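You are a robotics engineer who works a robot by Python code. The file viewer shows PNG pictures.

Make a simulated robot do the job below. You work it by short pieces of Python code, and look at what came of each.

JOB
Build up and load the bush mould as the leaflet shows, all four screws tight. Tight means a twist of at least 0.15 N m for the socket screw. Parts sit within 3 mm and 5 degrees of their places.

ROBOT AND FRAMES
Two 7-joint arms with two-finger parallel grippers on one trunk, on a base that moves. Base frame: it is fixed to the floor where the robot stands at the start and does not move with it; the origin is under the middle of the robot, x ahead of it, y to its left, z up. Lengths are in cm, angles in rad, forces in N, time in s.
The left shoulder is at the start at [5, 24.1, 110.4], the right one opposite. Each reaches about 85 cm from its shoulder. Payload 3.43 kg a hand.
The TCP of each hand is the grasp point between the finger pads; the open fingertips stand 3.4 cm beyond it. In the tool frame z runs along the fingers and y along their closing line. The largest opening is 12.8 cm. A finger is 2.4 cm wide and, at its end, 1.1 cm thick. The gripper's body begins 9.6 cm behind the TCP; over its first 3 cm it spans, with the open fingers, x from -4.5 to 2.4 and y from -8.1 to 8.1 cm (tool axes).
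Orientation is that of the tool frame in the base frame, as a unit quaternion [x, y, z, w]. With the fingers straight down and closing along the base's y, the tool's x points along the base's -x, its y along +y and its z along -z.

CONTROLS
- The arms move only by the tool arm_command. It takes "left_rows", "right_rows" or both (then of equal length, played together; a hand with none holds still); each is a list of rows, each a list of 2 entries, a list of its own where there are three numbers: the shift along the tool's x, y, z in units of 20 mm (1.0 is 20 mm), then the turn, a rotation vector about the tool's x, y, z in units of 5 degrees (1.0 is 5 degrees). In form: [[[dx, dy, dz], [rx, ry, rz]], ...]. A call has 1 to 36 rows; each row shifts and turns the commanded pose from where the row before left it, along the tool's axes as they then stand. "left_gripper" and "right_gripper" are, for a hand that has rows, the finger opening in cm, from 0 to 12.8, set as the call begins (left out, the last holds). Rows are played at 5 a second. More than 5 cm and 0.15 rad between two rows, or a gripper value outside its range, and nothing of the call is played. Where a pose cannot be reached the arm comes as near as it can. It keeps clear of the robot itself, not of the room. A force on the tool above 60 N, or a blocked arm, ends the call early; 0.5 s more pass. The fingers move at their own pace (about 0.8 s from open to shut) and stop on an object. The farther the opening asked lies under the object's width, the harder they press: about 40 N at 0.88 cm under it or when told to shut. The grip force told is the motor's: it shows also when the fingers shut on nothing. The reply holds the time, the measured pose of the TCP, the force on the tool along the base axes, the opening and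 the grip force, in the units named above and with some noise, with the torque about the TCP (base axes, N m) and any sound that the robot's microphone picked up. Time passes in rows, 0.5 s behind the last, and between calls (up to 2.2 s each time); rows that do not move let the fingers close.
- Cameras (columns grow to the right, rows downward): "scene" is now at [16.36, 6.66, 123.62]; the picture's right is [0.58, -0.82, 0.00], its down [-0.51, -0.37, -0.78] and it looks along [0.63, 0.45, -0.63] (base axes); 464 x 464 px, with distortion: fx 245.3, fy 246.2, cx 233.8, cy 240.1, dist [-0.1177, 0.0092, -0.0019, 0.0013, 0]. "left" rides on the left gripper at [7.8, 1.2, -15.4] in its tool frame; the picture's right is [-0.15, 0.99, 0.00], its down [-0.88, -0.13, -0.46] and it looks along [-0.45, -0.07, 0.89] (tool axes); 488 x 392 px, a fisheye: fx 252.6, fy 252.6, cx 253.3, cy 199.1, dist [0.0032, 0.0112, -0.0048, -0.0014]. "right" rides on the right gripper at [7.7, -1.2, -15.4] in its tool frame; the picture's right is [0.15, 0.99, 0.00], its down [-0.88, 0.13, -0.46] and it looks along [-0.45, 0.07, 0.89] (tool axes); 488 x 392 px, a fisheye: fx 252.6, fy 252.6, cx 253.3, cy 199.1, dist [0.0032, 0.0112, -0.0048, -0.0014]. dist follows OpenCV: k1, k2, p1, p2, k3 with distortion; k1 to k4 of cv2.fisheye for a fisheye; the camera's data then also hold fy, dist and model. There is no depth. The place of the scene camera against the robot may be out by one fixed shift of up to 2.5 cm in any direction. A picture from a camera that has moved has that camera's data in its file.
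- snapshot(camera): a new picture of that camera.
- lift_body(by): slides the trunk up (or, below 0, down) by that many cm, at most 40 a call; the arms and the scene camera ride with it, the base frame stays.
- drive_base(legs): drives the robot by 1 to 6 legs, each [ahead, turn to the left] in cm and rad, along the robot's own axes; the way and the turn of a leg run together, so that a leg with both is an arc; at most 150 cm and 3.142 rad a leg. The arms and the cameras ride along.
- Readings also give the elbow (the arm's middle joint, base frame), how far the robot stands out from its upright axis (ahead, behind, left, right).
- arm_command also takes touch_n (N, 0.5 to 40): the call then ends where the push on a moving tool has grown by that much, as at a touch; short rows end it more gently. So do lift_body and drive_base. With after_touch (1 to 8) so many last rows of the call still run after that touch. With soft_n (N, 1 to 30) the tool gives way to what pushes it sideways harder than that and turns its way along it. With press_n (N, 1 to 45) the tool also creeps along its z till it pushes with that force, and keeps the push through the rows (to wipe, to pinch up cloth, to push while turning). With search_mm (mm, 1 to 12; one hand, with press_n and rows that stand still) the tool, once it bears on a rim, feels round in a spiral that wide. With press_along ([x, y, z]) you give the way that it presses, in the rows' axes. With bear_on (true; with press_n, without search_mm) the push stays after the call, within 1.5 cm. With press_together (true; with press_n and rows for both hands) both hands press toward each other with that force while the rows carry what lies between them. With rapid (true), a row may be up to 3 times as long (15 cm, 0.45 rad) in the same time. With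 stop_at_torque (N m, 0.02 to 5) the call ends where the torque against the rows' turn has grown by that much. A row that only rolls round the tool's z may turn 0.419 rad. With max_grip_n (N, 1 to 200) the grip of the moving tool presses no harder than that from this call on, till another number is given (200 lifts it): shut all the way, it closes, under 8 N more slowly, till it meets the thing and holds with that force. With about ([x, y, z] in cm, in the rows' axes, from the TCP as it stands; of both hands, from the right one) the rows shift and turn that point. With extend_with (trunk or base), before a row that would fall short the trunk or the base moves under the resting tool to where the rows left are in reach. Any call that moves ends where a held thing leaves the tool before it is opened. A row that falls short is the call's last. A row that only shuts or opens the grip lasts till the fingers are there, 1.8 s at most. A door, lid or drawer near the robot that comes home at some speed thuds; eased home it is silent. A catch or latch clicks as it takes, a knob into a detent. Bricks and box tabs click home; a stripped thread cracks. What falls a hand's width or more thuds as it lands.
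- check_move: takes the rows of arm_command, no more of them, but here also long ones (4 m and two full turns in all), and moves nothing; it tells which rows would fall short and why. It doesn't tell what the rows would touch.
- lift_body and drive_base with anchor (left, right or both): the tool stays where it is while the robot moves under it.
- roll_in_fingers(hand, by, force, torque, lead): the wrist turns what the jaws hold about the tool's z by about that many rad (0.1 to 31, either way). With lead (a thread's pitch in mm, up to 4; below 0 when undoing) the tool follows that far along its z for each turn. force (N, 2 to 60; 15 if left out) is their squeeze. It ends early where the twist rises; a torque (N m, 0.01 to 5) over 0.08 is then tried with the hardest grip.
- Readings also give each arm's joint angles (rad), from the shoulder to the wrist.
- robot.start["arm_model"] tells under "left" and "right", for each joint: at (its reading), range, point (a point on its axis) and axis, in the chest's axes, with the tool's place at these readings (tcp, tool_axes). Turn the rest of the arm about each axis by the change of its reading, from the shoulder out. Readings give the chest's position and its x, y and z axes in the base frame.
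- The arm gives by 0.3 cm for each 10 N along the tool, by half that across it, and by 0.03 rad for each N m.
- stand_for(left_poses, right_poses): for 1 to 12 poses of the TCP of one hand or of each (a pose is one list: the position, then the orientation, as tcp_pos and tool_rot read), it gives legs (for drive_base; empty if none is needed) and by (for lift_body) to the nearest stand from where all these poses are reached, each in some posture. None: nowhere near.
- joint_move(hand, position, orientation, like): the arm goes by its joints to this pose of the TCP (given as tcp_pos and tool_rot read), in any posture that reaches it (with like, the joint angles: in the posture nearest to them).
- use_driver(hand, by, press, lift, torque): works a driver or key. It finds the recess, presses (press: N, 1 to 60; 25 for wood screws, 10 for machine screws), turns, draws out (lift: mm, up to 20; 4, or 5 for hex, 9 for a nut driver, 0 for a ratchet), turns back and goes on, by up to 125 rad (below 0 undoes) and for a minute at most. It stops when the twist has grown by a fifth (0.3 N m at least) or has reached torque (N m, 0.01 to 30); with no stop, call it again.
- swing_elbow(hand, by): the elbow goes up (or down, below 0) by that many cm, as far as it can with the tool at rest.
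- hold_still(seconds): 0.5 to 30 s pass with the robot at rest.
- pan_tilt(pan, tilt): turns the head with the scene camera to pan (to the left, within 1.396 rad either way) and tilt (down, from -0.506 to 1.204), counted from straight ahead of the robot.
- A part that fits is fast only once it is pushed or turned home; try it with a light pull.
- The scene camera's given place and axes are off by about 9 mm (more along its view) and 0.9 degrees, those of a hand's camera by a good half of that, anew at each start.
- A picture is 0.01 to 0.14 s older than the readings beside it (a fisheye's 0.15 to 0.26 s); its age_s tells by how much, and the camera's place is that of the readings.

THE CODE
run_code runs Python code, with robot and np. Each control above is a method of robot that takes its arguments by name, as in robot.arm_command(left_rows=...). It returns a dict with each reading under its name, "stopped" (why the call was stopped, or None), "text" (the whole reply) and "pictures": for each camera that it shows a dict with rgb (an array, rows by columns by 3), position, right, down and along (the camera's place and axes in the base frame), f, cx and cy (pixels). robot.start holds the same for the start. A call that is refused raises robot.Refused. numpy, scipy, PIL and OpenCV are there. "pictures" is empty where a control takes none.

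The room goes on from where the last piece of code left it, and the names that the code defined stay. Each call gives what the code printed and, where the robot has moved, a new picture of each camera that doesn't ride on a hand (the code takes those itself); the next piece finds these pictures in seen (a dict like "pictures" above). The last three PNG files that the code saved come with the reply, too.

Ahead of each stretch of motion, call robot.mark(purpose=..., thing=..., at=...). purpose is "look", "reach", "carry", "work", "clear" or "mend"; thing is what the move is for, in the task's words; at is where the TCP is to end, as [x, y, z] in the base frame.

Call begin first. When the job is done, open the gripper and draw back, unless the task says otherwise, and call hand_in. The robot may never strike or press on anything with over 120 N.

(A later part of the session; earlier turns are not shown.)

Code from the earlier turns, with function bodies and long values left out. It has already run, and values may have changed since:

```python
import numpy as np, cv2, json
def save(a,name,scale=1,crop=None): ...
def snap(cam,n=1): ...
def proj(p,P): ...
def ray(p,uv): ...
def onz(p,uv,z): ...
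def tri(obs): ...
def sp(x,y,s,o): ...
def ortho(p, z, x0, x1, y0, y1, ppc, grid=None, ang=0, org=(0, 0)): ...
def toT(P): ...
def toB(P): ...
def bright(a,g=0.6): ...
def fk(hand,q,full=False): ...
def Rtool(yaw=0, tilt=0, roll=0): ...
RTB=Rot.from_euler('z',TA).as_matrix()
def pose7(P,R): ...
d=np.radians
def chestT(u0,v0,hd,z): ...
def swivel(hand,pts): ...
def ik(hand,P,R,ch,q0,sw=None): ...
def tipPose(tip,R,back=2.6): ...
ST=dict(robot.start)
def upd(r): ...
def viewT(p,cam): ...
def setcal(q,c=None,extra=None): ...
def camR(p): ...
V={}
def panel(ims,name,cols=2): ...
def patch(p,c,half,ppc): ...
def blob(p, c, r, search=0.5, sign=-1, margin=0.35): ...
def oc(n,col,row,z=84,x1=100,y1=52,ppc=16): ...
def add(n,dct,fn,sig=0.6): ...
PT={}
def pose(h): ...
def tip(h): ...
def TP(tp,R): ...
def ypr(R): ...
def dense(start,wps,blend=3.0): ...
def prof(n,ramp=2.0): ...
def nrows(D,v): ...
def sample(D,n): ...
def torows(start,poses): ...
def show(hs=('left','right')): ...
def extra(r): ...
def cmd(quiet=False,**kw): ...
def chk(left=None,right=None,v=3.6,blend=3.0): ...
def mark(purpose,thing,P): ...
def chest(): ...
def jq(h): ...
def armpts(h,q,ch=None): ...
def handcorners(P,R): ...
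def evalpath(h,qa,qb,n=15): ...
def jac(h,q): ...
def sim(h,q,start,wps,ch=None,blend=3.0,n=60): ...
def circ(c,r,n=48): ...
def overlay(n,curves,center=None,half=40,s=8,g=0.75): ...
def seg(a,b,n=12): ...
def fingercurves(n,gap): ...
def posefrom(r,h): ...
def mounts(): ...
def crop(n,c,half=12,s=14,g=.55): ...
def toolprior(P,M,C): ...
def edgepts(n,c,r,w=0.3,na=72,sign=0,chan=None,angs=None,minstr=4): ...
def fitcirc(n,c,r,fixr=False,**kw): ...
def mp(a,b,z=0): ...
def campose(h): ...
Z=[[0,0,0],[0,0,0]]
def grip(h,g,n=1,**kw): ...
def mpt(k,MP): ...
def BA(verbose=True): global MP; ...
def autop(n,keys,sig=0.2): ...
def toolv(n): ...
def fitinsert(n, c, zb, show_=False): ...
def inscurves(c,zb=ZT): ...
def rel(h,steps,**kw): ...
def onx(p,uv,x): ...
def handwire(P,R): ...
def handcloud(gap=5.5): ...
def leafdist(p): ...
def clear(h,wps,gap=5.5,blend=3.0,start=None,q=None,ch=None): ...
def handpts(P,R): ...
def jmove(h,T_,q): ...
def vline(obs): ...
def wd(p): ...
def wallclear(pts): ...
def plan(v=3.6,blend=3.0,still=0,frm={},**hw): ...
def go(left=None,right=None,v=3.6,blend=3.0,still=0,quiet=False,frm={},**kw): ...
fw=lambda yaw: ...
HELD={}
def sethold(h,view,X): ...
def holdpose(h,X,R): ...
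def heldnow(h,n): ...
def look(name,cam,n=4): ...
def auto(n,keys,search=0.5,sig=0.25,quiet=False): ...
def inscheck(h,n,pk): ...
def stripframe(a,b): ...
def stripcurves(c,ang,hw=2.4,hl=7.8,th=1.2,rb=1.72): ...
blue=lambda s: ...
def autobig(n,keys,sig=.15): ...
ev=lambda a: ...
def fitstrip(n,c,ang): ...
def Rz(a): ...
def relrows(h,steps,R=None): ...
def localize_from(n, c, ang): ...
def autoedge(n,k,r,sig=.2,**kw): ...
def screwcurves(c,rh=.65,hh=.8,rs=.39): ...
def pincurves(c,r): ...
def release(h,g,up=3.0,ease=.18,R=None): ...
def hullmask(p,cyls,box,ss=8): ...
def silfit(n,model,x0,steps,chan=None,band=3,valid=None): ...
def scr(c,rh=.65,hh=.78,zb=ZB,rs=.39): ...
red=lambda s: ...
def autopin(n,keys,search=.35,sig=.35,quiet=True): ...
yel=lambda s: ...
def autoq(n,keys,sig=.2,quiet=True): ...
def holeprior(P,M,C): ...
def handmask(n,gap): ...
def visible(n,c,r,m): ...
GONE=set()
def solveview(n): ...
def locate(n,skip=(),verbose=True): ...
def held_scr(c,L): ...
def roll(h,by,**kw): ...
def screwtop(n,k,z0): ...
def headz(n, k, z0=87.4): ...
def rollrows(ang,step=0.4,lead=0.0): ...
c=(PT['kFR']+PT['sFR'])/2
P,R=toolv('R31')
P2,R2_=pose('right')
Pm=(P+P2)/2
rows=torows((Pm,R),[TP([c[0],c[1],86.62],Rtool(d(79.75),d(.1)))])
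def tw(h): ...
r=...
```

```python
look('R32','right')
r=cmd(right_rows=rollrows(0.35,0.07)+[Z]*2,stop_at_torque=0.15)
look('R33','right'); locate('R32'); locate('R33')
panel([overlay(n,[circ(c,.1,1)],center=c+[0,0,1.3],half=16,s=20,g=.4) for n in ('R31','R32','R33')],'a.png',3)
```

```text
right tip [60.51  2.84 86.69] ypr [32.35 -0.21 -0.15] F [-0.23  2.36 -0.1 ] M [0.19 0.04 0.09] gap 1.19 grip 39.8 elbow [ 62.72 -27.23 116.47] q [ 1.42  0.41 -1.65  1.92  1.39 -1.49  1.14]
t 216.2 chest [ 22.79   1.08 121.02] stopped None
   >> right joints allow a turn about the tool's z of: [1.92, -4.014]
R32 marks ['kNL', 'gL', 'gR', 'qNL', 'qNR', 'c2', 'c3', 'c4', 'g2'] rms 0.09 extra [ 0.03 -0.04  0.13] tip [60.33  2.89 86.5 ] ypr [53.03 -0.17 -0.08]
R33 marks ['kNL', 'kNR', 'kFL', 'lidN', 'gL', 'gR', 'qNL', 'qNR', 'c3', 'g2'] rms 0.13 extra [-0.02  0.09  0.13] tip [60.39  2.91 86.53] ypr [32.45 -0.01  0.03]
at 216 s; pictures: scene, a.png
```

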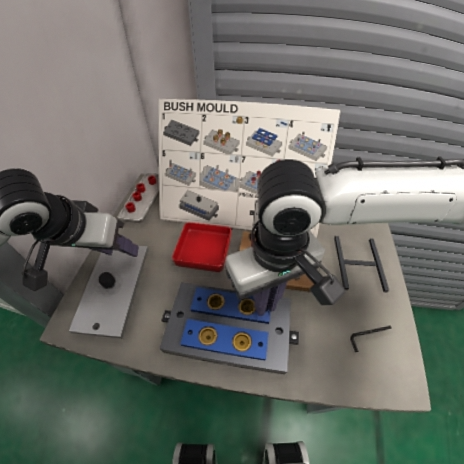

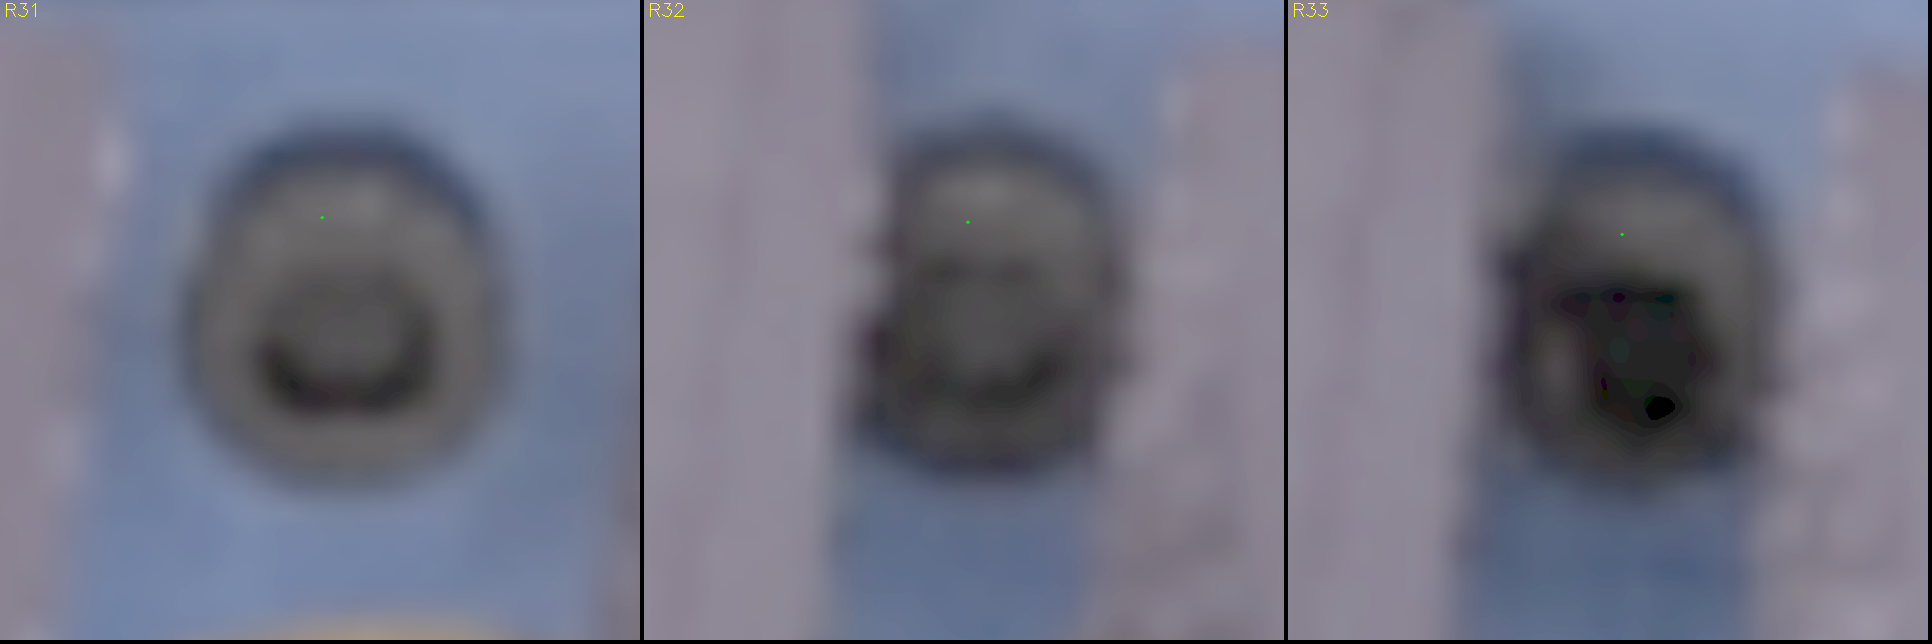

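```python
def headfit(n,k,z=85.5):
    return silfit(n,lambda x:scr([x[0],x[1],z],.61,.85),PT[k][:2],[.03]*2,red)
def toscrew(k,yaw,name,label,vias=()):
    Rs=Rtool(d(yaw),0); s=PT[k]; t0=tip('right'); R0_=pose('right')[1]
    wr=[TP([t0[0],t0[1],92.3],R0_)]+list(vias)+[TP([s[0],s[1],92.3],Rs),TP([s[0],s[1],86.3],Rs)]
    clear('right',wr,2.4)
    mark('reach',label,TP([s[0],s[1],84.85],Rs)[0])
    go(right=wr,v=3.6,still=1,blend=3.0)
    look(name,'right'); locate(name)
    x,rms,_=headfit(name,k,PT[k][2]); print('screw',x,rms,PT[k]); return x
mark('clear','socket screw 1',pose('right')[0]+[0,0,5])
r=grip('right',2.4,quiet=True)
GONE|={'kFR'}
x=toscrew('s3',40,'R34','socket screw 2')
look('S11','scene',6); locate('S11')
panel([overlay('R34',screwcurves([x[0],x[1],85.5],.61,.85),half=28,s=12,g=.45),overlay('R34',held_scr(np.r_[c[:2],87.16],1)[:2],half=21,s=16,g=.6),overlay('S11',held_scr(np.r_[c[:2],87.16],1)[:2],half=21,s=16,g=.6)],'a.png',3)
```

```text
>> right joints allow a turn about the tool's z of: [1.92, -4.014]
right leaflet 3.5 wall 40.3 arm axis to wall 46.9 ikerr 0.00 q [ 1.43  0.38 -1.6   1.25  1.47 -1.46  0.36] elbow [ 62.43 -26.17 116.93] low elbow 116.6
right tip [78.95 -1.2  86.31] ypr [39.95  0.02  0.26] F [0.1 0.5 0. ] M [-0.01  0.05 -0.01] gap 2.37 grip 0.1 elbow [ 62.62 -26.15 116.08] q [ 1.42  0.38 -1.57  1.26  1.46 -1.48  0.36]
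t 219.5 chest [ 23.01   1.   120.52] stopped None
   >> right joints allow a turn about the tool's z of: [2.618, -3.316]
R34 marks ['gR', 'qFR', 'c1', 'c2', 'c3', 'c4', 'g1', 'g2'] rms 0.20 extra [ 0.07 -0.05 -0.18] tip [78.85 -1.13 86.26] ypr [39.89 -0.04  0.36]
screw [78.88 -1.2 ] 5.7 [78.89 -1.26 85.56]
S11 marks ['kNL', 'kNR', 'kFL', 'lidN', 'gL', 'gR', 'qNL', 'qNR', 'qFL', 'qFR', 'c1', 'c2', 'g1', 'g2'] rms 0.25 extra [-0.01  0.02  0.01]
at 220 s; pictures: scene
```

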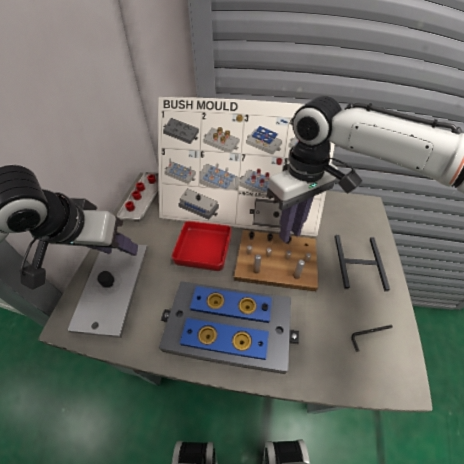

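```python
panel([overlay('R34',held_scr(np.r_[c[:2],87.16],1)[:2],half=16,s=18,g=.7),overlay('R34',[circ(c,.01,1)],center=c+[0,0,.8],half=16,s=18,g=.7),overlay('S11',held_scr(np.r_[c[:2],87.16],1)[:2],half=16,s=18,g=.6)],'a.png',3)
```

```text
at 220 s; pictures: a.png
```

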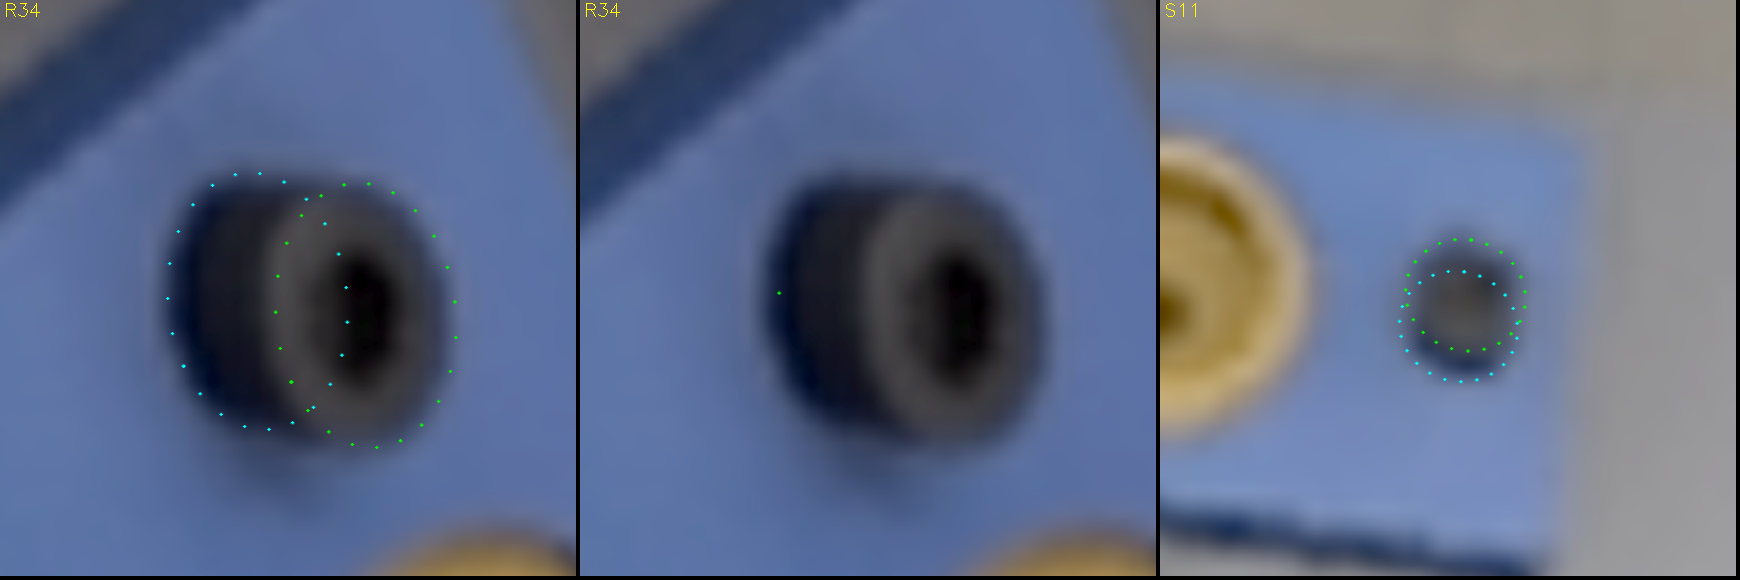

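```python
def pickscrew(k,name,x,name2):
    P,R=toolv(name); tp=P+3.4*R[:,2]; dx=np.r_[x,PT[k][2]-.58]-tp
    rel('right',[[dx[0]*.6,dx[1]*.6,dx[2]*.3],[dx[0]*.4,dx[1]*.4,dx[2]*.45],[0,0,dx[2]*.25]],quiet=True)
    grip('right',0,2,max_grip_n=20)
    look(name2,'right'); locate(name2); x2,rms,_=headfit(name2,k,PT[k][2]); sethold('right',name2,np.r_[x2,PT[k][2]]); print('held at',HELD['right'],rms)
    assert 1.0<ST['right_finger_gap']<1.35
    return x2
def carryscrew(x,name,hole,label,name2,yaw=84):
    Rg=toolv(name)[1]; t=PT[hole]; Rp=Rz(d(yaw-ypr(Rg)[0]))@Rg
    wr=[holdpose('right',[x[0],x[1],93.3],Rg),holdpose('right',[t[0],t[1],93.3],Rp),holdpose('right',[t[0],t[1],89.8],Rp)]
    clear('right',wr,1.3)
    mark('carry',label,holdpose('right',[t[0],t[1],87.7],Rp)[0])
    go(right=wr,v=3.3,still=1,frm={'right':name},blend=3.2)
    look(name2,'right'); locate(name2); X=heldnow('right',name2); print('head',X,'hole',t,'corr',(t-X)[:2])
    panel([overlay(name2,held_scr(X,1.9)+[circ(t,.44,20)],half=24,s=14,g=.4),V[name2]['rgb']],'a.png')
    return X
x2=pickscrew('s3','R34',x,'R35')
X=carryscrew(x2,'R35','kNR','socket screw 2 to the near right hole','R36')
```

```text
>> right joints allow a turn about the tool's z of: [2.618, -3.316]
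right tip [78.84 -1.16 85.15] ypr [39.69  0.02  0.26] F [-0.09  0.04 -0.3 ] M [-0.   -0.01  0.  ] gap 1.23 grip 14.7 elbow [ 62.29 -26.14 115.68] q [ 1.4   0.38 -1.57  1.25  1.45 -1.46  0.36]
t 221.9 chest [ 23.     1.01 120.52] stopped None
   >> right joints allow a turn about the tool's z of: [2.618, -3.316]
R35 marks ['qFR', 'c1', 'c2', 'c3', 'c4', 'g1', 'g2'] rms 0.17 extra [0.01 0.03 0.05] tip [78.89 -1.18 84.84] ypr [39.87  0.1   0.24]
held at [ 0.01 -0.03  2.68] 6.8
right leaflet 3.4 wall 42.4 arm axis to wall 47.2 ikerr 0.00 q [ 1.44  0.37 -1.61  2.13  1.43 -1.56  0.48] elbow [ 62.72 -25.84 116.64] low elbow 115.7
right tip [53.58  2.58 89.34] ypr [84.04  0.02  0.16] F [ 1.19  0.81 -0.3 ] M [ 0.02 -0.01 -0.03] gap 1.2 grip 19.8 elbow [ 62.43 -26.01 117.24] q [ 1.47  0.37 -1.62  2.14  1.44 -1.55  0.48]
t 225.3 chest [ 23.03   1.02 120.46] stopped None
   >> right joints allow a turn about the tool's z of: [2.618, -3.491]
R36 marks ['gR', 'qFR', 'c2', 'c4', 'g1', 'g2'] rms 0.18 extra [-0.02 -0.06 -0.  ] tip [53.55  2.77 89.14] ypr [84.08 -0.02  0.05]
head [53.58  2.76 89.86] hole [53.62  2.89 86.4 ] corr [0.03 0.13]
at 225 s; pictures: scene, a.png
```

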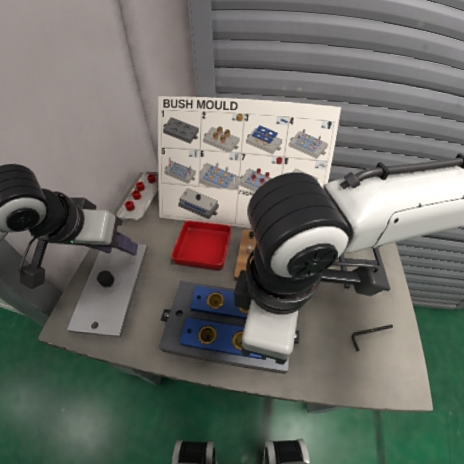

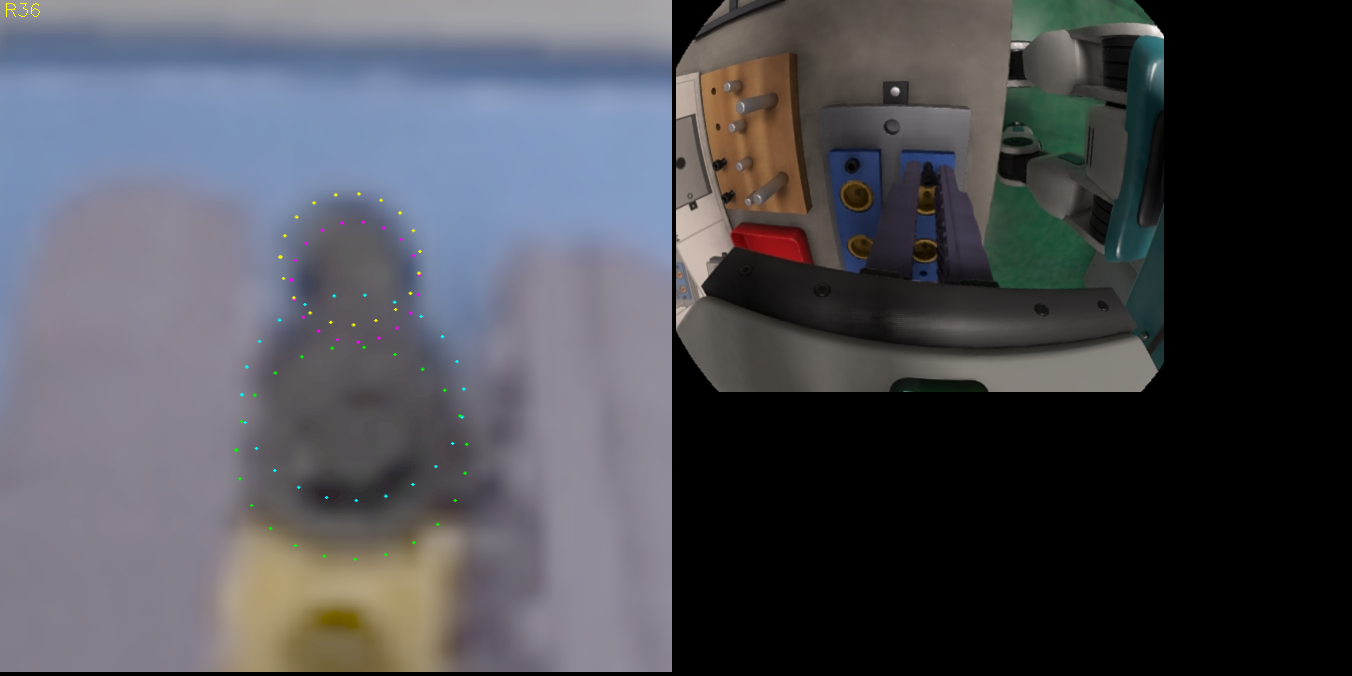

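```python
def setscrew(X,hole,name):
    dx=PT[hole]-X; z0=tip('right')[2]; need=X[2]-87.55
    rel('right',[[dx[0]*.6,dx[1]*.6,-.1],[dx[0]*.4,dx[1]*.4,-.2]]+[[0,0,-(need-.3+.25)/8]]*8,touch_n=4)
    print('sunk',z0-tip('right')[2],'expected about',need-.1)
    look(name,'right'); locate(name); X=heldnow('right',name); print('head',X,'hole',PT[hole],'headz',headz(name,hole,87.6))
    panel([overlay(name,held_scr(np.r_[PT[hole][:2],87.65],1.9)[:2]+[circ(PT[hole],.44,20)],half=24,s=14,g=.4)],'a.png',1)
setscrew(X,'kNR','R37')
```

```text
right tip [53.59  2.88 87.05] ypr [84.04  0.09  0.07] F [-0.49 -1.74  0.8 ] M [ 0.02 -0.01  0.02] gap 1.2 grip 19.3 elbow [ 62.46 -25.69 115.9 ] q [ 1.42  0.36 -1.66  2.12  1.38 -1.52  0.47]
t 228.0 chest [ 23.01   1.01 120.45] stopped stopped in row 10 (right hand): the force on the tool changed by as much as was asked; the commanded pose now lies on the row's line, as far along as the tool got
   >> right joints allow a turn about the tool's z of: [2.618, -3.491] | stopped in row 10 (right hand): the force on the tool changed by as much as was asked; the commanded pose now lies on the row's line, as far along as the tool got
sunk 2.2900068026870457 expected about 2.208990554199312
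R37 marks ['gR', 'qFR', 'c1', 'c2', 'c4', 'g1', 'g2'] rms 0.20 extra [-0.07  0.03  0.05] tip [53.55  2.96 86.87] ypr [84.15 -0.08  0.09]
head [53.58  2.95 87.6 ] hole [53.62  2.89 86.4 ] headz [87.76 87.67]
at 228 s; pictures: scene, a.png
```

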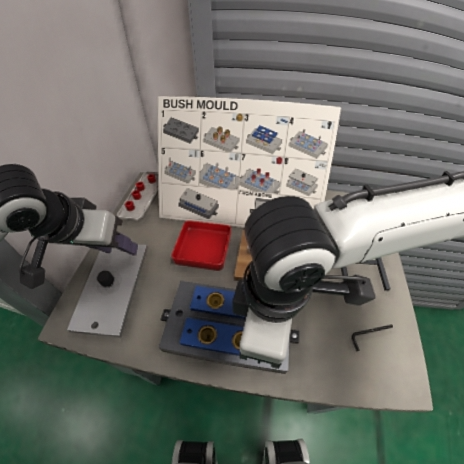

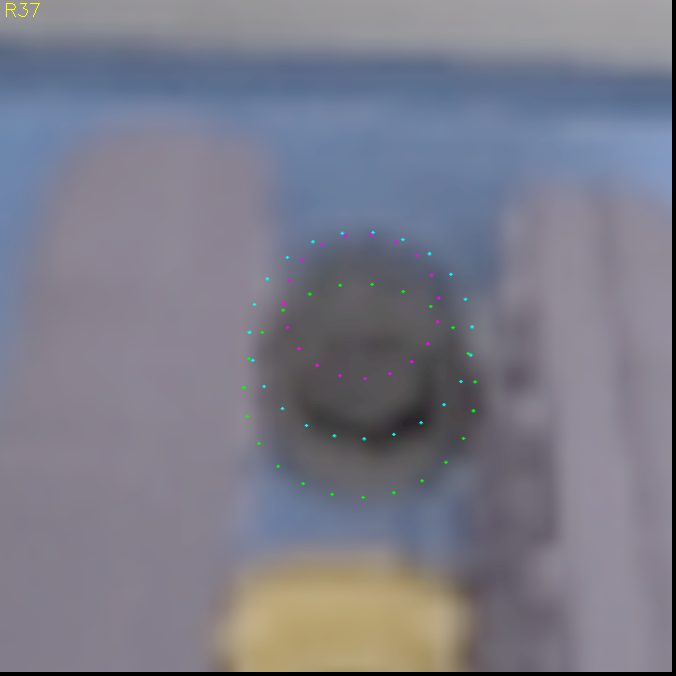

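```python
mark('work','socket screw 2',[PT['kNR'][0],PT['kNR'][1],89.9])
r=roll('right',18.3,force=25,torque=0.2,lead=1.25)
look('R38','right'); locate('R38'); print(headz('R38','kNR',87.3))
```

```text
right tip [53.7   2.87 86.89] ypr [115.28   0.3    0.49] F [-0.67 -0.59 -0.2 ] M [-0.04  0.03 -0.02] gap 2.1 grip 0.1 elbow [ 61.09 -25.89 109.37] q [ 1.19  0.37 -1.45  2.11  1.26 -1.73 -0.14]
t 293.3 chest [ 23.02   1.02 120.46] stopped None
   >> fingers rolled: 18.291 | strokes: 8
{'stopped': None, 'fingers rolled': 18.291, 'strokes': 8}
R38 marks ['kFL', 'gR', 'qFL', 'qFR', 'c1', 'c2', 'c3', 'g1'] rms 0.13 extra [ 0.15 -0.08  0.05] tip [53.53  2.87 86.67] ypr [115.45   0.34   0.57]
[86.88 87.42]
at 293 s; pictures: scene
```

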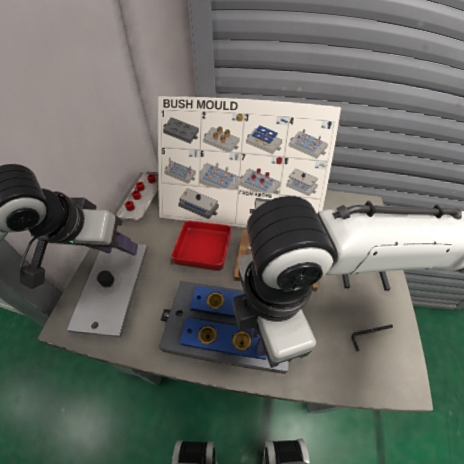

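```python
r=roll('right',18.3,force=25,torque=0.2,lead=1.25)
look('R39','right'); locate('R39'); print(headz('R39','kNR',87.2))
c2=PT['kNR']
panel([overlay('R39',held_scr(np.r_[c2[:2],87.16],1)[:2],half=24,s=14,g=.4),V['R39']['rgb']],'a.png')
```

```text
right tip [53.69  2.82 86.75] ypr [89.13 -0.23  0.54] F [0.17 0.69 0.8 ] M [0.04 0.01 0.02] gap 1.85 grip 0.0 elbow [ 60.01 -25.91 107.94] q [ 1.13  0.35 -1.4   2.1   1.22 -1.79  0.3 ]
t 362.7 chest [ 23.02   1.02 120.46] stopped the twist at the wrist rose to the torque asked for
   >> fingers rolled: 16.04 | strokes: 8 | stopped: the twist at the wrist rose to the torque asked for
{'stopped': 'the twist at the wrist rose to the torque asked for', 'fingers rolled': 16.04, 'strokes': 8}
R39 marks ['gR', 'qFR', 'c1', 'c2', 'c3', 'c4', 'g2'] rms 0.17 extra [-0.03 -0.2  -0.  ] tip [53.53  2.95 86.55] ypr [89.23 -0.15  0.68]
[87.12 87.17]
at 363 s; pictures: scene, a.png
```

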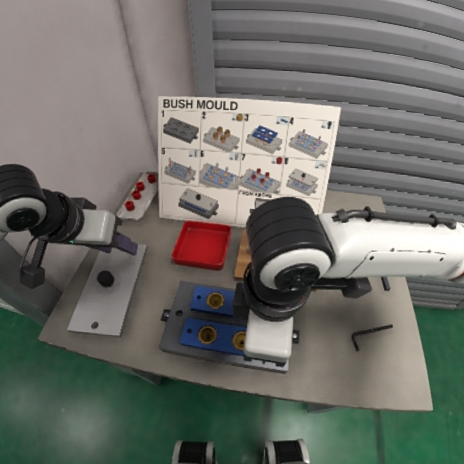

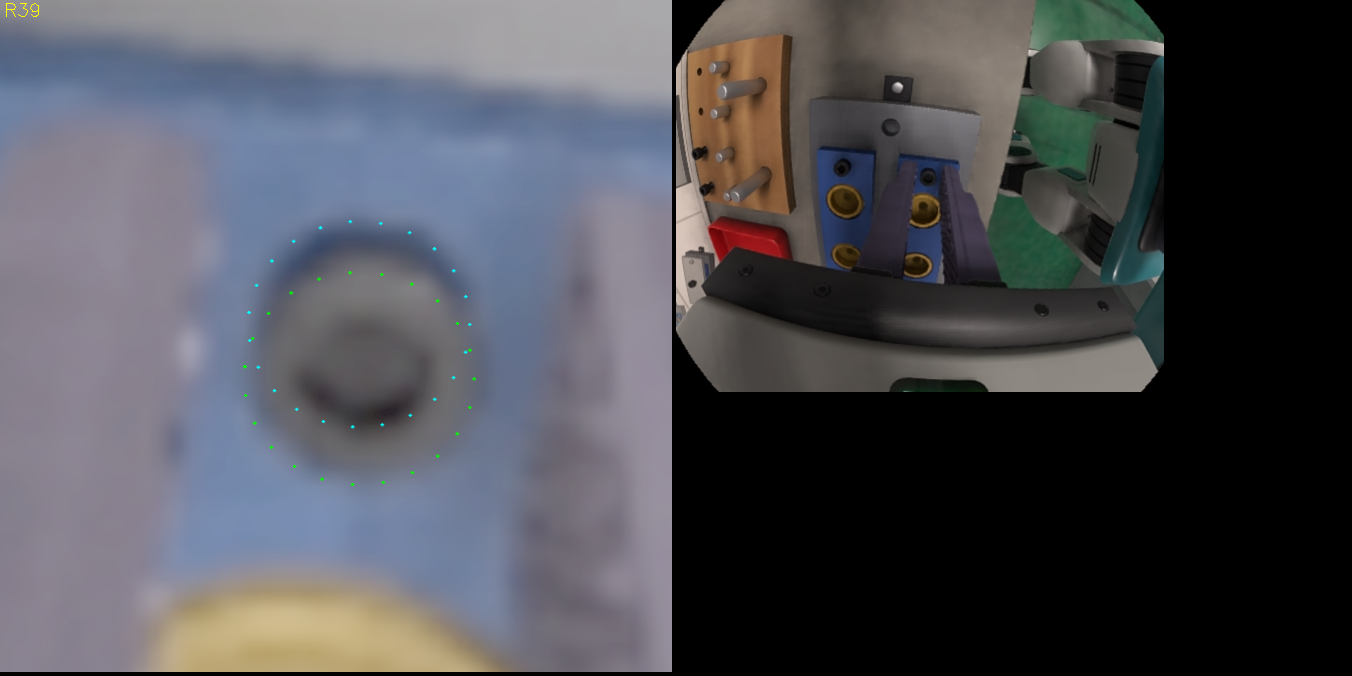

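```python
def proof(ang=0.1):
    r=cmd(right_rows=[Z]*4+rollrows(ang,0.034)+[Z]*2,right_gripper=0,max_grip_n=200)
    return tw('right')
print('twist',proof())
```

```text
right tip [53.69  2.83 86.74] ypr [83.88 -0.18  0.44] F [ 0.52 -0.32 -0.6 ] M [0.   0.   0.22] gap 1.07 grip 40.3 elbow [ 60.53 -25.92 108.89] q [ 1.17  0.36 -1.44  2.11  1.25 -1.75  0.41]
t 365.1 chest [ 23.03   1.02 120.43] stopped None
   >> right joints allow a turn about the tool's z of: [2.618, -3.491]
twist 0.22
at 365 s; pictures: scene
```

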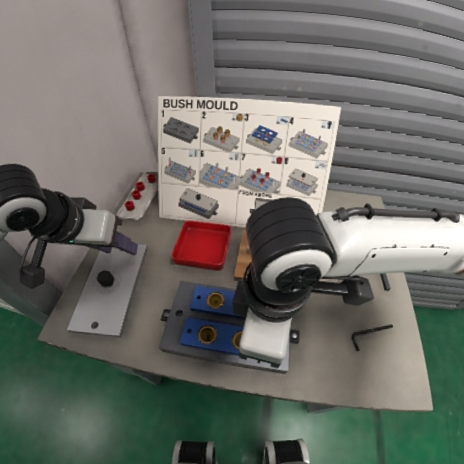

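```python
mark('clear','socket screw 2',pose('right')[0]+[0,0,5])
r=grip('right',2.4,quiet=True); GONE|={'kNR'}
LB=TP([78,40.5,89],Rtool(d(8),d(28)))
for sw in (60,45,35,25):
    q1,e,pts,w=ik('left',*pose('left'),chest(),jq('left'),d(sw)); print(sw,q1,round(e,2),pts[3],end=' '); clear('left',[LB],3.4,q=q1)
show('left')
```

```text
>> right joints allow a turn about the tool's z of: [2.618, -3.491]
60 [ 0.62  0.87 -0.66  2.12  0.81 -1.6   0.75] 0.0 [ 32.97  50.56 104.36] left leaflet 8.0 wall 3.8 arm axis to wall 6.1 ikerr 0.00 q [ 0.8   0.74 -0.68  1.65  0.78 -1.45  0.51] elbow [ 38.1   48.37 104.89] low elbow 104.4
45 [ 0.46  0.68 -0.41  2.12  0.67 -1.76  0.58] 0.0 [32.86 46.36 99.17] left leaflet 8.0 wall 3.8 arm axis to wall 7.8 ikerr 0.00 q [ 0.68  0.59 -0.45  1.65  0.63 -1.56  0.38] elbow [ 38.45  45.1  101.21] low elbow 99.2
35 [ 0.4   0.54 -0.29  2.12  0.56 -1.85  0.45] 0.0 [33.08 42.9  96.36] left leaflet 8.0 wall 3.8 arm axis to wall 9.2 ikerr 0.00 q [ 0.63  0.49 -0.32  1.65  0.53 -1.63  0.28] elbow [38.9  42.56 99.25] low elbow 96.4
25 [ 0.36  0.39 -0.18  2.12  0.44 -1.92  0.31] 0.0 [33.52 39.03 94.17] left leaflet 8.0 wall 3.8 arm axis to wall 10.8 ikerr 0.00 q [ 0.6   0.38 -0.19  1.65  0.41 -1.68  0.18] elbow [39.51 39.69 97.66] low elbow 94.2
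left tip [66.99 33.95 89.3 ] ypr [ 4.91 25.14 -0.21] F [0.61 0.18 0.5 ] M [-0.01 -0.01  0.01] gap 4.77 grip 0.1 elbow [ 33.25  52.82 108.34] q [ 0.81  0.98 -0.9   2.11  0.9  -1.48  0.85]
t 365.9 chest [ 23.02   1.02 120.43] stopped None
at 366 s; pictures: scene
```

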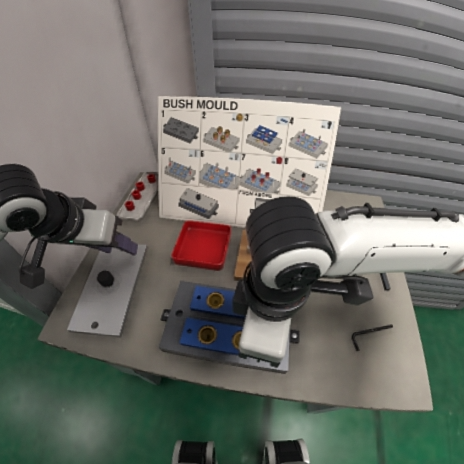

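```python
mark('reach','red blanks (left hand, early)',LB[0])
r=upd(robot.swing_elbow(hand='left',by=-14)); show('left'); extra(r)
clear('left',[LB],3.4)
Rs=Rtool(d(40),0); s=PT['s2']; t0=tip('right')
wr=[TP([t0[0],t0[1],92.3],pose('right')[1]),TP([s[0],s[1],92.3],Rs),TP([s[0],s[1],86.3],Rs)]
clear('right',wr,2.4)
mark('reach','socket screw 3',TP([s[0],s[1],84.95],Rs)[0])
r=go(left=[LB],right=wr,v=3.6,still=1,left_gripper=3.6)
look('R40','right'); locate('R40'); x,rms,_=headfit('R40','s2',PT['s2'][2]); print(x,rms,PT['s2'])
look('L10','left',6); save(V['L10']['rgb'],'l0.png',2.4)
panel([overlay('R40',screwcurves([x[0],x[1],85.5],.61,.85),half=28,s=10,g=.45),overlay('R40',held_scr(np.r_[c[:2],87.16],1)[:2],half=20,s=14,g=.7)],'a.png')
```

```text
left tip [66.96 33.91 89.32] ypr [ 4.86 25.08 -0.43] F [-0.23 -0.56  1.  ] M [0.   0.01 0.  ] gap 4.77 grip 0.1 elbow [33.03 40.68 95.04] q [ 0.38  0.45 -0.22  2.11  0.5  -1.89  0.36]
t 367.4 chest [ 23.03   0.99 120.46] stopped None
left leaflet 8.0 wall 3.8 arm axis to wall 10.1 ikerr 0.00 q [ 0.61  0.42 -0.24  1.65  0.46 -1.66  0.22] elbow [39.22 40.89 98.29] low elbow 95.0
right leaflet 3.5 wall 40.4 arm axis to wall 46.9 ikerr 0.00 q [ 1.29  0.23 -1.31  1.14  1.24 -1.62  0.34] elbow [ 62.17 -21.82 112.33] low elbow 109.1
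left tip [77.83 40.63 88.98] ypr [ 7.97 28.08  0.14] F [ 0.37 -0.15 -0.5 ] M [-0.   -0.01  0.  ] gap 3.57 grip 0.0 elbow [39.03 41.06 98.43] q [ 0.61  0.43 -0.25  1.65  0.46 -1.66  0.23]
right tip [78.96  3.28 86.36] ypr [40.05 -0.06 -0.1 ] F [-0.56  0.23 -0.2 ] M [-0.03 -0.01  0.01] gap 2.45 grip 0.0 elbow [ 62.42 -21.79 113.89] q [ 1.35  0.23 -1.43  1.13  1.34 -1.56  0.36]
t 370.4 chest [ 23.09   0.98 120.22] stopped None
   >> left joints allow a turn about the tool's z of: [3.665, -3.142] | right joints allow a turn about the tool's z of: [3.142, -3.316]
R40 marks ['kFL', 'qFL', 'qFR', 'c1', 'c2', 'c3', 'c4', 'g1', 'g2'] rms 0.20 extra [-0.01 -0.05  0.01] tip [78.96  3.38 86.07] ypr [40.18  0.   -0.07]
[78.88  3.18] 6.2 [78.91  3.14 85.57]
at 370 s; pictures: scene, l0.png, a.png
```

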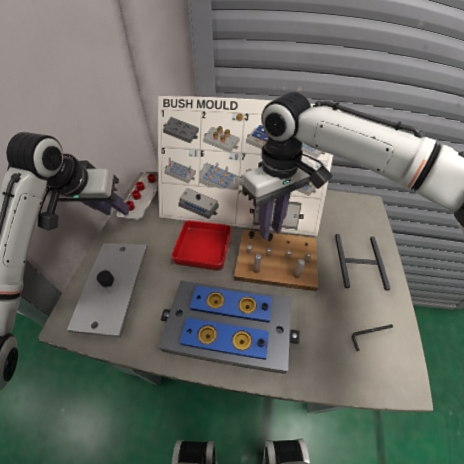

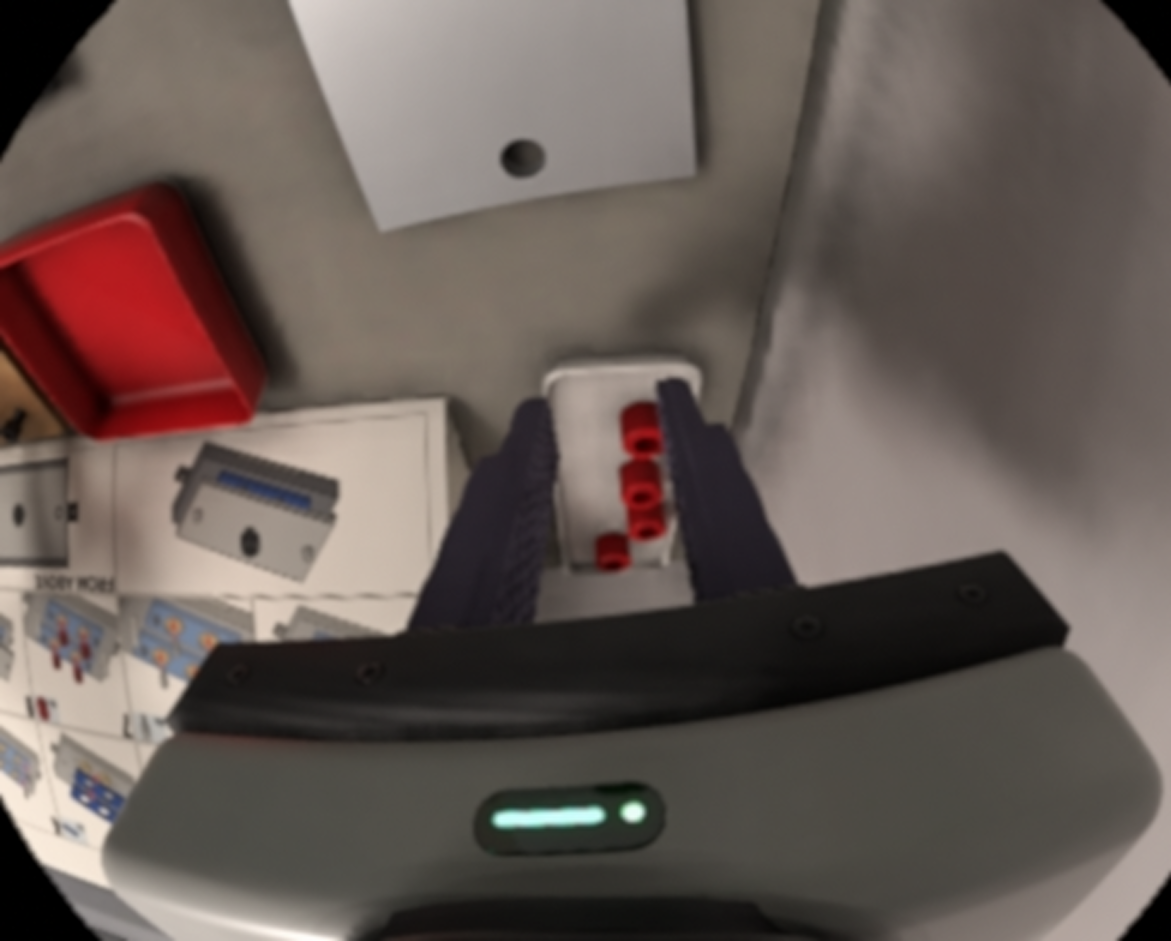

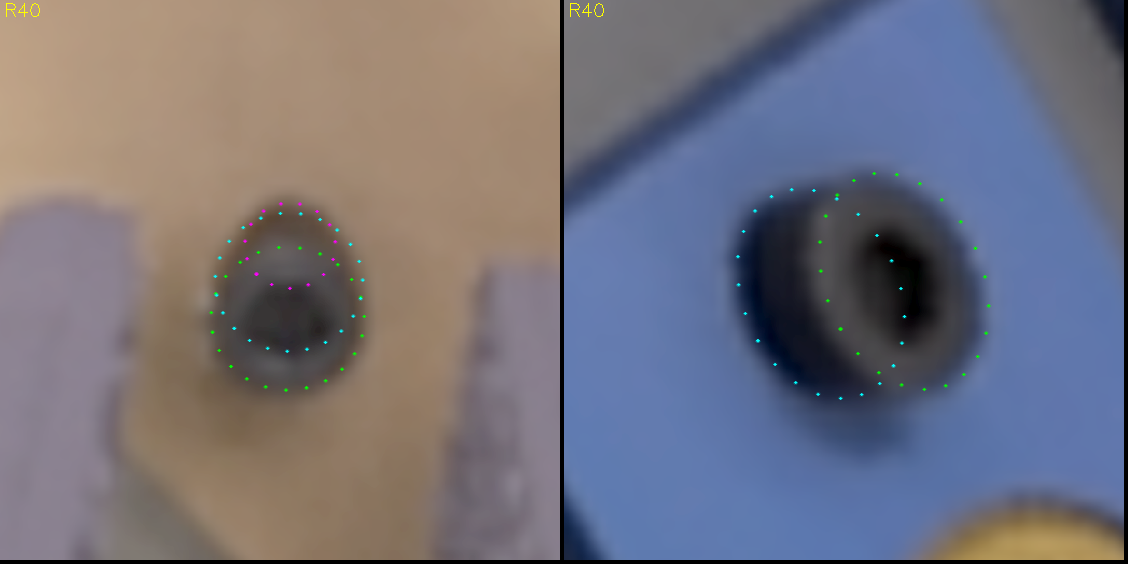

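```python
x2=pickscrew('s2','R40',x,'R41')
X=carryscrew(x2,'R41','kFL','socket screw 3 to the far left hole','R42')
```

```text
>> right joints allow a turn about the tool's z of: [3.142, -3.316]
right tip [78.89  2.99 85.19] ypr [40.05 -0.06 -0.1 ] F [0.06 0.41 0.  ] M [-0.01  0.   -0.01] gap 1.21 grip 15.5 elbow [ 62.44 -21.89 113.46] q [ 1.33  0.24 -1.44  1.13  1.33 -1.55  0.36]
t 373.2 chest [ 23.09   0.98 120.22] stopped None
   >> right joints allow a turn about the tool's z of: [3.142, -3.316]
R41 marks ['qFR', 'c1', 'c2', 'c3', 'c4', 'g1', 'g2'] rms 0.21 extra [0.03 0.01 0.12] tip [78.8   3.13 84.99] ypr [40.18 -0.04 -0.2 ]
held at [-0.12 -0.03  2.82] 6.8
right leaflet 3.4 wall 29.7 arm axis to wall 34.5 ikerr 0.00 q [ 1.38 -0.01 -1.49  1.52  1.37 -1.65  0.22] elbow [ 61.83 -14.43 114.41] low elbow 113.4
right tip [60.35 15.34 89.44] ypr [84.11  0.18  0.14] F [ 0.73  0.46 -0.1 ] M [-0.07  0.02  0.  ] gap 1.2 grip 19.8 elbow [ 61.55 -14.57 113.9 ] q [ 1.36 -0.   -1.47  1.52  1.36 -1.66  0.21]
t 376.1 chest [ 23.08   0.97 120.2 ] stopped None
   >> right joints allow a turn about the tool's z of: [2.967, -3.142]
R42 marks ['kNL', 'qNL', 'qNR', 'qFL', 'qFR', 'c1', 'c2', 'g1'] rms 0.14 extra [ 0.08  0.21 -0.27] tip [60.27 15.5  89.83] ypr [84.26  0.19  0.18]
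head [60.32 15.62 90.41] hole [60.36 15.64 86.39] corr [0.04 0.03]
at 376 s; pictures: scene, a.png
```

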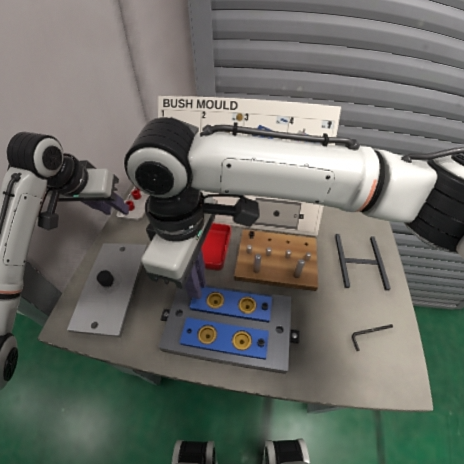

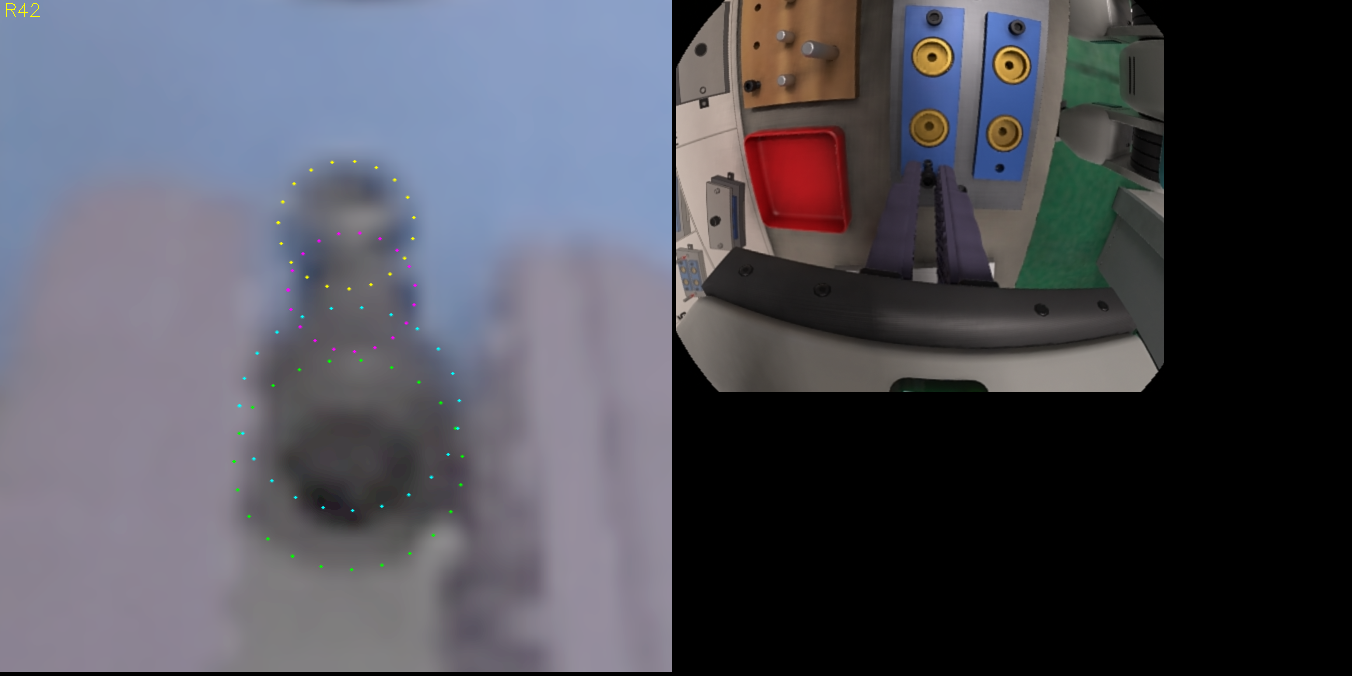

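```python
look('R43','right'); locate('R43'); print(V['R42']['P0'],V['R43']['P0'],V['R42']['age_s'],np.abs(V['R42']['f32']-V['R43']['f32']).mean())
X=heldnow('right','R43'); print(X,PT['kFL'],(PT['kFL']-X)[:2])
print(solveview('R43'))
```

```text
R43 marks ['kNL', 'qNL', 'qNR', 'qFL', 'qFR', 'c1', 'c2', 'g1'] rms 0.14 extra [ 0.08  0.21 -0.27] tip [60.27 15.5  89.83] ypr [84.26  0.19  0.18]
[ 60.71   7.52 108.38] [ 60.71   7.52 108.38] 0.192 2.534223
[60.32 15.62 90.41] [60.36 15.64 86.39] [0.04 0.03]
{'kNL': array([-0.11, -0.07]), 'qNL': array([0.  , 0.17]), 'qNR': array([ 0.03, -0.14]), 'qFL': array([0.09, 0.12]), 'qFR': array([ 0.  , -0.02]), 'c1': array([ 0.13, -0.1 ]), 'c2': array([ 0.06, -0.19]), 'g1': array([-0.42, -0.02])}
at 376 s; pictures: none, as the robot has not moved
```

```python
r=upd(robot.hold_still(seconds=0.5)); show('right')
look('R43','right'); locate('R43')
X=heldnow('right','R43'); print(X,PT['kFL'],(PT['kFL']-X)[:2])
```

```text
right tip [60.35 15.33 89.45] ypr [84.04  0.09  0.07] F [ 0.72 -0.08 -0.2 ] M [0.   0.   0.02] gap 1.2 grip 19.4 elbow [ 61.55 -14.57 113.9 ] q [ 1.36 -0.   -1.47  1.52  1.36 -1.66  0.21]
t 376.6 chest [ 23.09   0.98 120.2 ] stopped None
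R43 marks ['kNL', 'qNL', 'qNR', 'qFL', 'qFR', 'c1', 'c2', 'g1'] rms 0.11 extra [0.07 0.02 0.12] tip [60.28 15.52 89.41] ypr [84.19  0.21  0.17]
[60.32 15.64 89.98] [60.36 15.64 86.39] [0.04 0.  ]
at 377 s; pictures: scene
```

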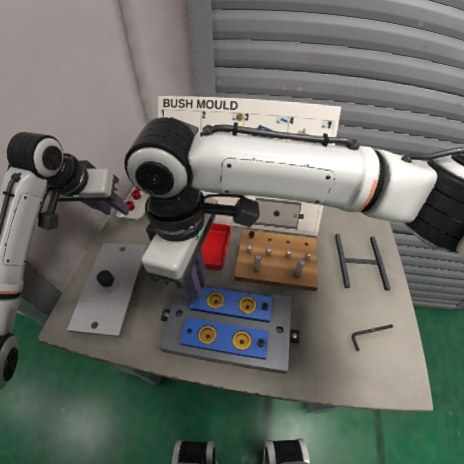

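```python
def look(name,cam,n=4,settle=False):
    if settle: upd(robot.hold_still(seconds=0.5))
    V[name]=viewT(snap(cam,n),cam)
    if cam!='scene': V[name]['tool']=pose(cam); V[name]['gap']=ST[cam+'_finger_gap']
    return V[name]
setscrew(X,'kFL','R44')
```

```text
right tip [60.25 15.32 87.19] ypr [83.95  0.09  0.07] F [-0.17 -0.15 -0.9 ] M [-0.01  0.    0.  ] gap 1.05 grip 19.0 elbow [ 61.33 -14.77 113.04] q [ 1.33  0.   -1.5   1.51  1.32 -1.63  0.2 ]
t 379.2 chest [ 23.09   0.98 120.2 ] stopped stopped in row 10 (right hand): the force on the tool changed by as much as was asked; the commanded pose now lies on the row's line, as far along as the tool got
   >> right joints allow a turn about the tool's z of: [2.967, -3.142] | stopped in row 10 (right hand): the force on the tool changed by as much as was asked; the commanded pose now lies on the row's line, as far along as the tool got
sunk 2.260000008177059 expected about 2.334587968186861
R44 marks ['kNL', 'qNL', 'qNR', 'qFL', 'qFR', 'c1', 'c2', 'g1'] rms 0.11 extra [ 0.1  -0.05 -0.08] tip [60.33 15.43 87.11] ypr [84.07  0.12  0.05]
head [60.38 15.54 87.68] hole [60.36 15.64 86.39] headz [87.78 87.68]
at 379 s; pictures: scene, a.png
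```

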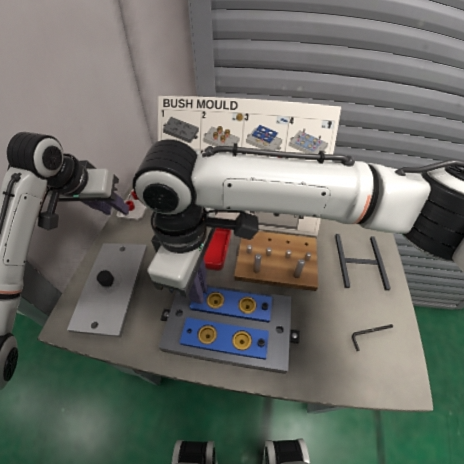

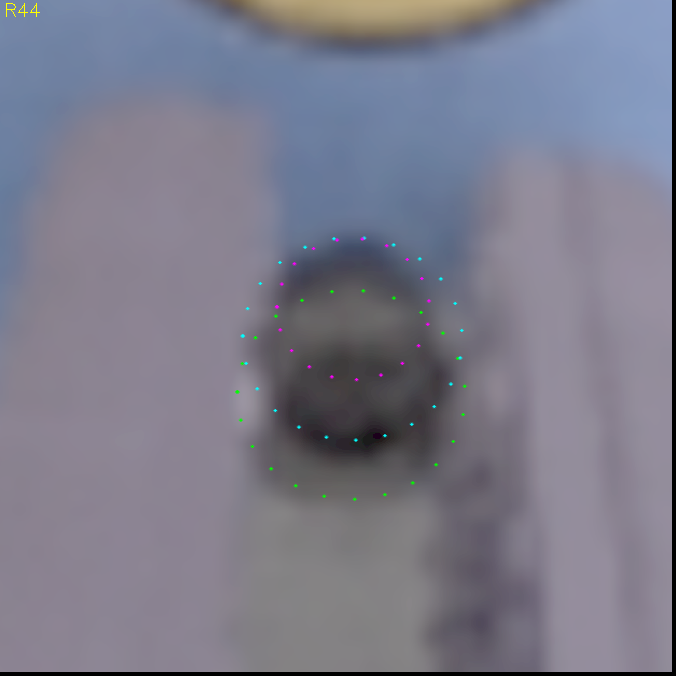

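```python
def recentre(name,hole,ztip=87.05):
    P,R=toolv(name); tp=P+3.4*R[:,2]; dx=np.r_[PT[hole][:2],ztip]-tp; print('centre by',dx)
    if np.linalg.norm(dx[:2])>.08 or abs(dx[2])>.15: rel('right',[[0,0,0],[0,0,0],dx],right_gripper=2.0,quiet=True)
mark('work','socket screw 3',[PT['kFL'][0],PT['kFL'][1],89.9])
recentre('R44','kFL')
r=roll('right',31,force=25,torque=0.2,lead=1.25)
look('R45','right'); locate('R45'); print(headz('R45','kFL',87.3))
```

```text
centre by [ 0.03  0.21 -0.06]
   >> right joints allow a turn about the tool's z of: [2.967, -3.142]
right tip [60.56 15.89 86.65] ypr [-91.44  -0.72  -0.78] F [ 0.02 -0.22  0.5 ] M [0.   0.   0.01] gap 1.88 grip 0.2 elbow [ 54.89 -11.64 102.01] q [ 0.9  -0.14 -1.02  1.49  0.77 -2.    3.01]
t 443.6 chest [ 22.91   0.98 120.35] stopped None
   >> fingers rolled: 11.327 | strokes: 9
{'stopped': None, 'fingers rolled': 11.327, 'strokes': 9}
R45 marks ['kNL', 'gL', 'qNL', 'c1'] rms 0.21 extra [0.06 0.13 0.04] tip [60.56 15.72 86.59] ypr [-91.36  -0.75  -0.8 ]
[87.61 87.44]
at 444 s; pictures: scene
```

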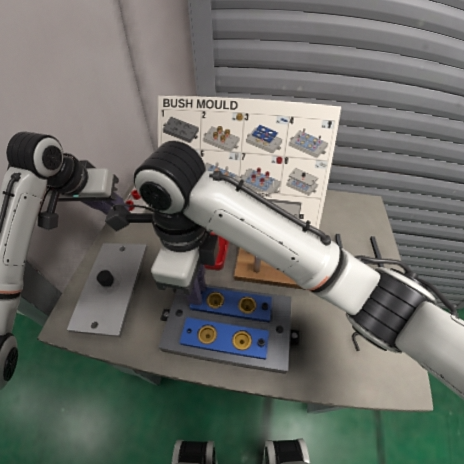

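```python
r=upd(robot.swing_elbow(hand='right',by=15)); show('right'); extra(r)
look('R46','right',settle=True); locate('R46')
P,R=toolv('R46'); P2,R2_=pose('right'); yw=ypr(R)[0]; c3=PT['kFL']
print(robot.check_move(right_rows=rollrows(-d(240),.41))['text'])
```

```text
right tip [60.55 15.9  86.65] ypr [-91.44  -0.72  -0.78] F [-0.27 -1.19 -0.5 ] M [-0.02  0.01 -0.05] gap 1.88 grip 0.1 elbow [ 54.89 -11.64 102.01] q [ 0.9  -0.14 -1.02  1.49  0.77 -2.    3.01]
t 444.0 chest [ 22.91   0.98 120.35] stopped None
   >> right hand out of reach, approached as far as the arm can: row 1
R46 marks ['kNL', 'gL', 'qNL', 'c1'] rms 0.19 extra [ 0.05  0.13 -0.01] tip [60.56 15.75 86.63] ypr [-91.32  -0.75  -0.77]
every row is in reach
at 445 s; pictures: scene
```

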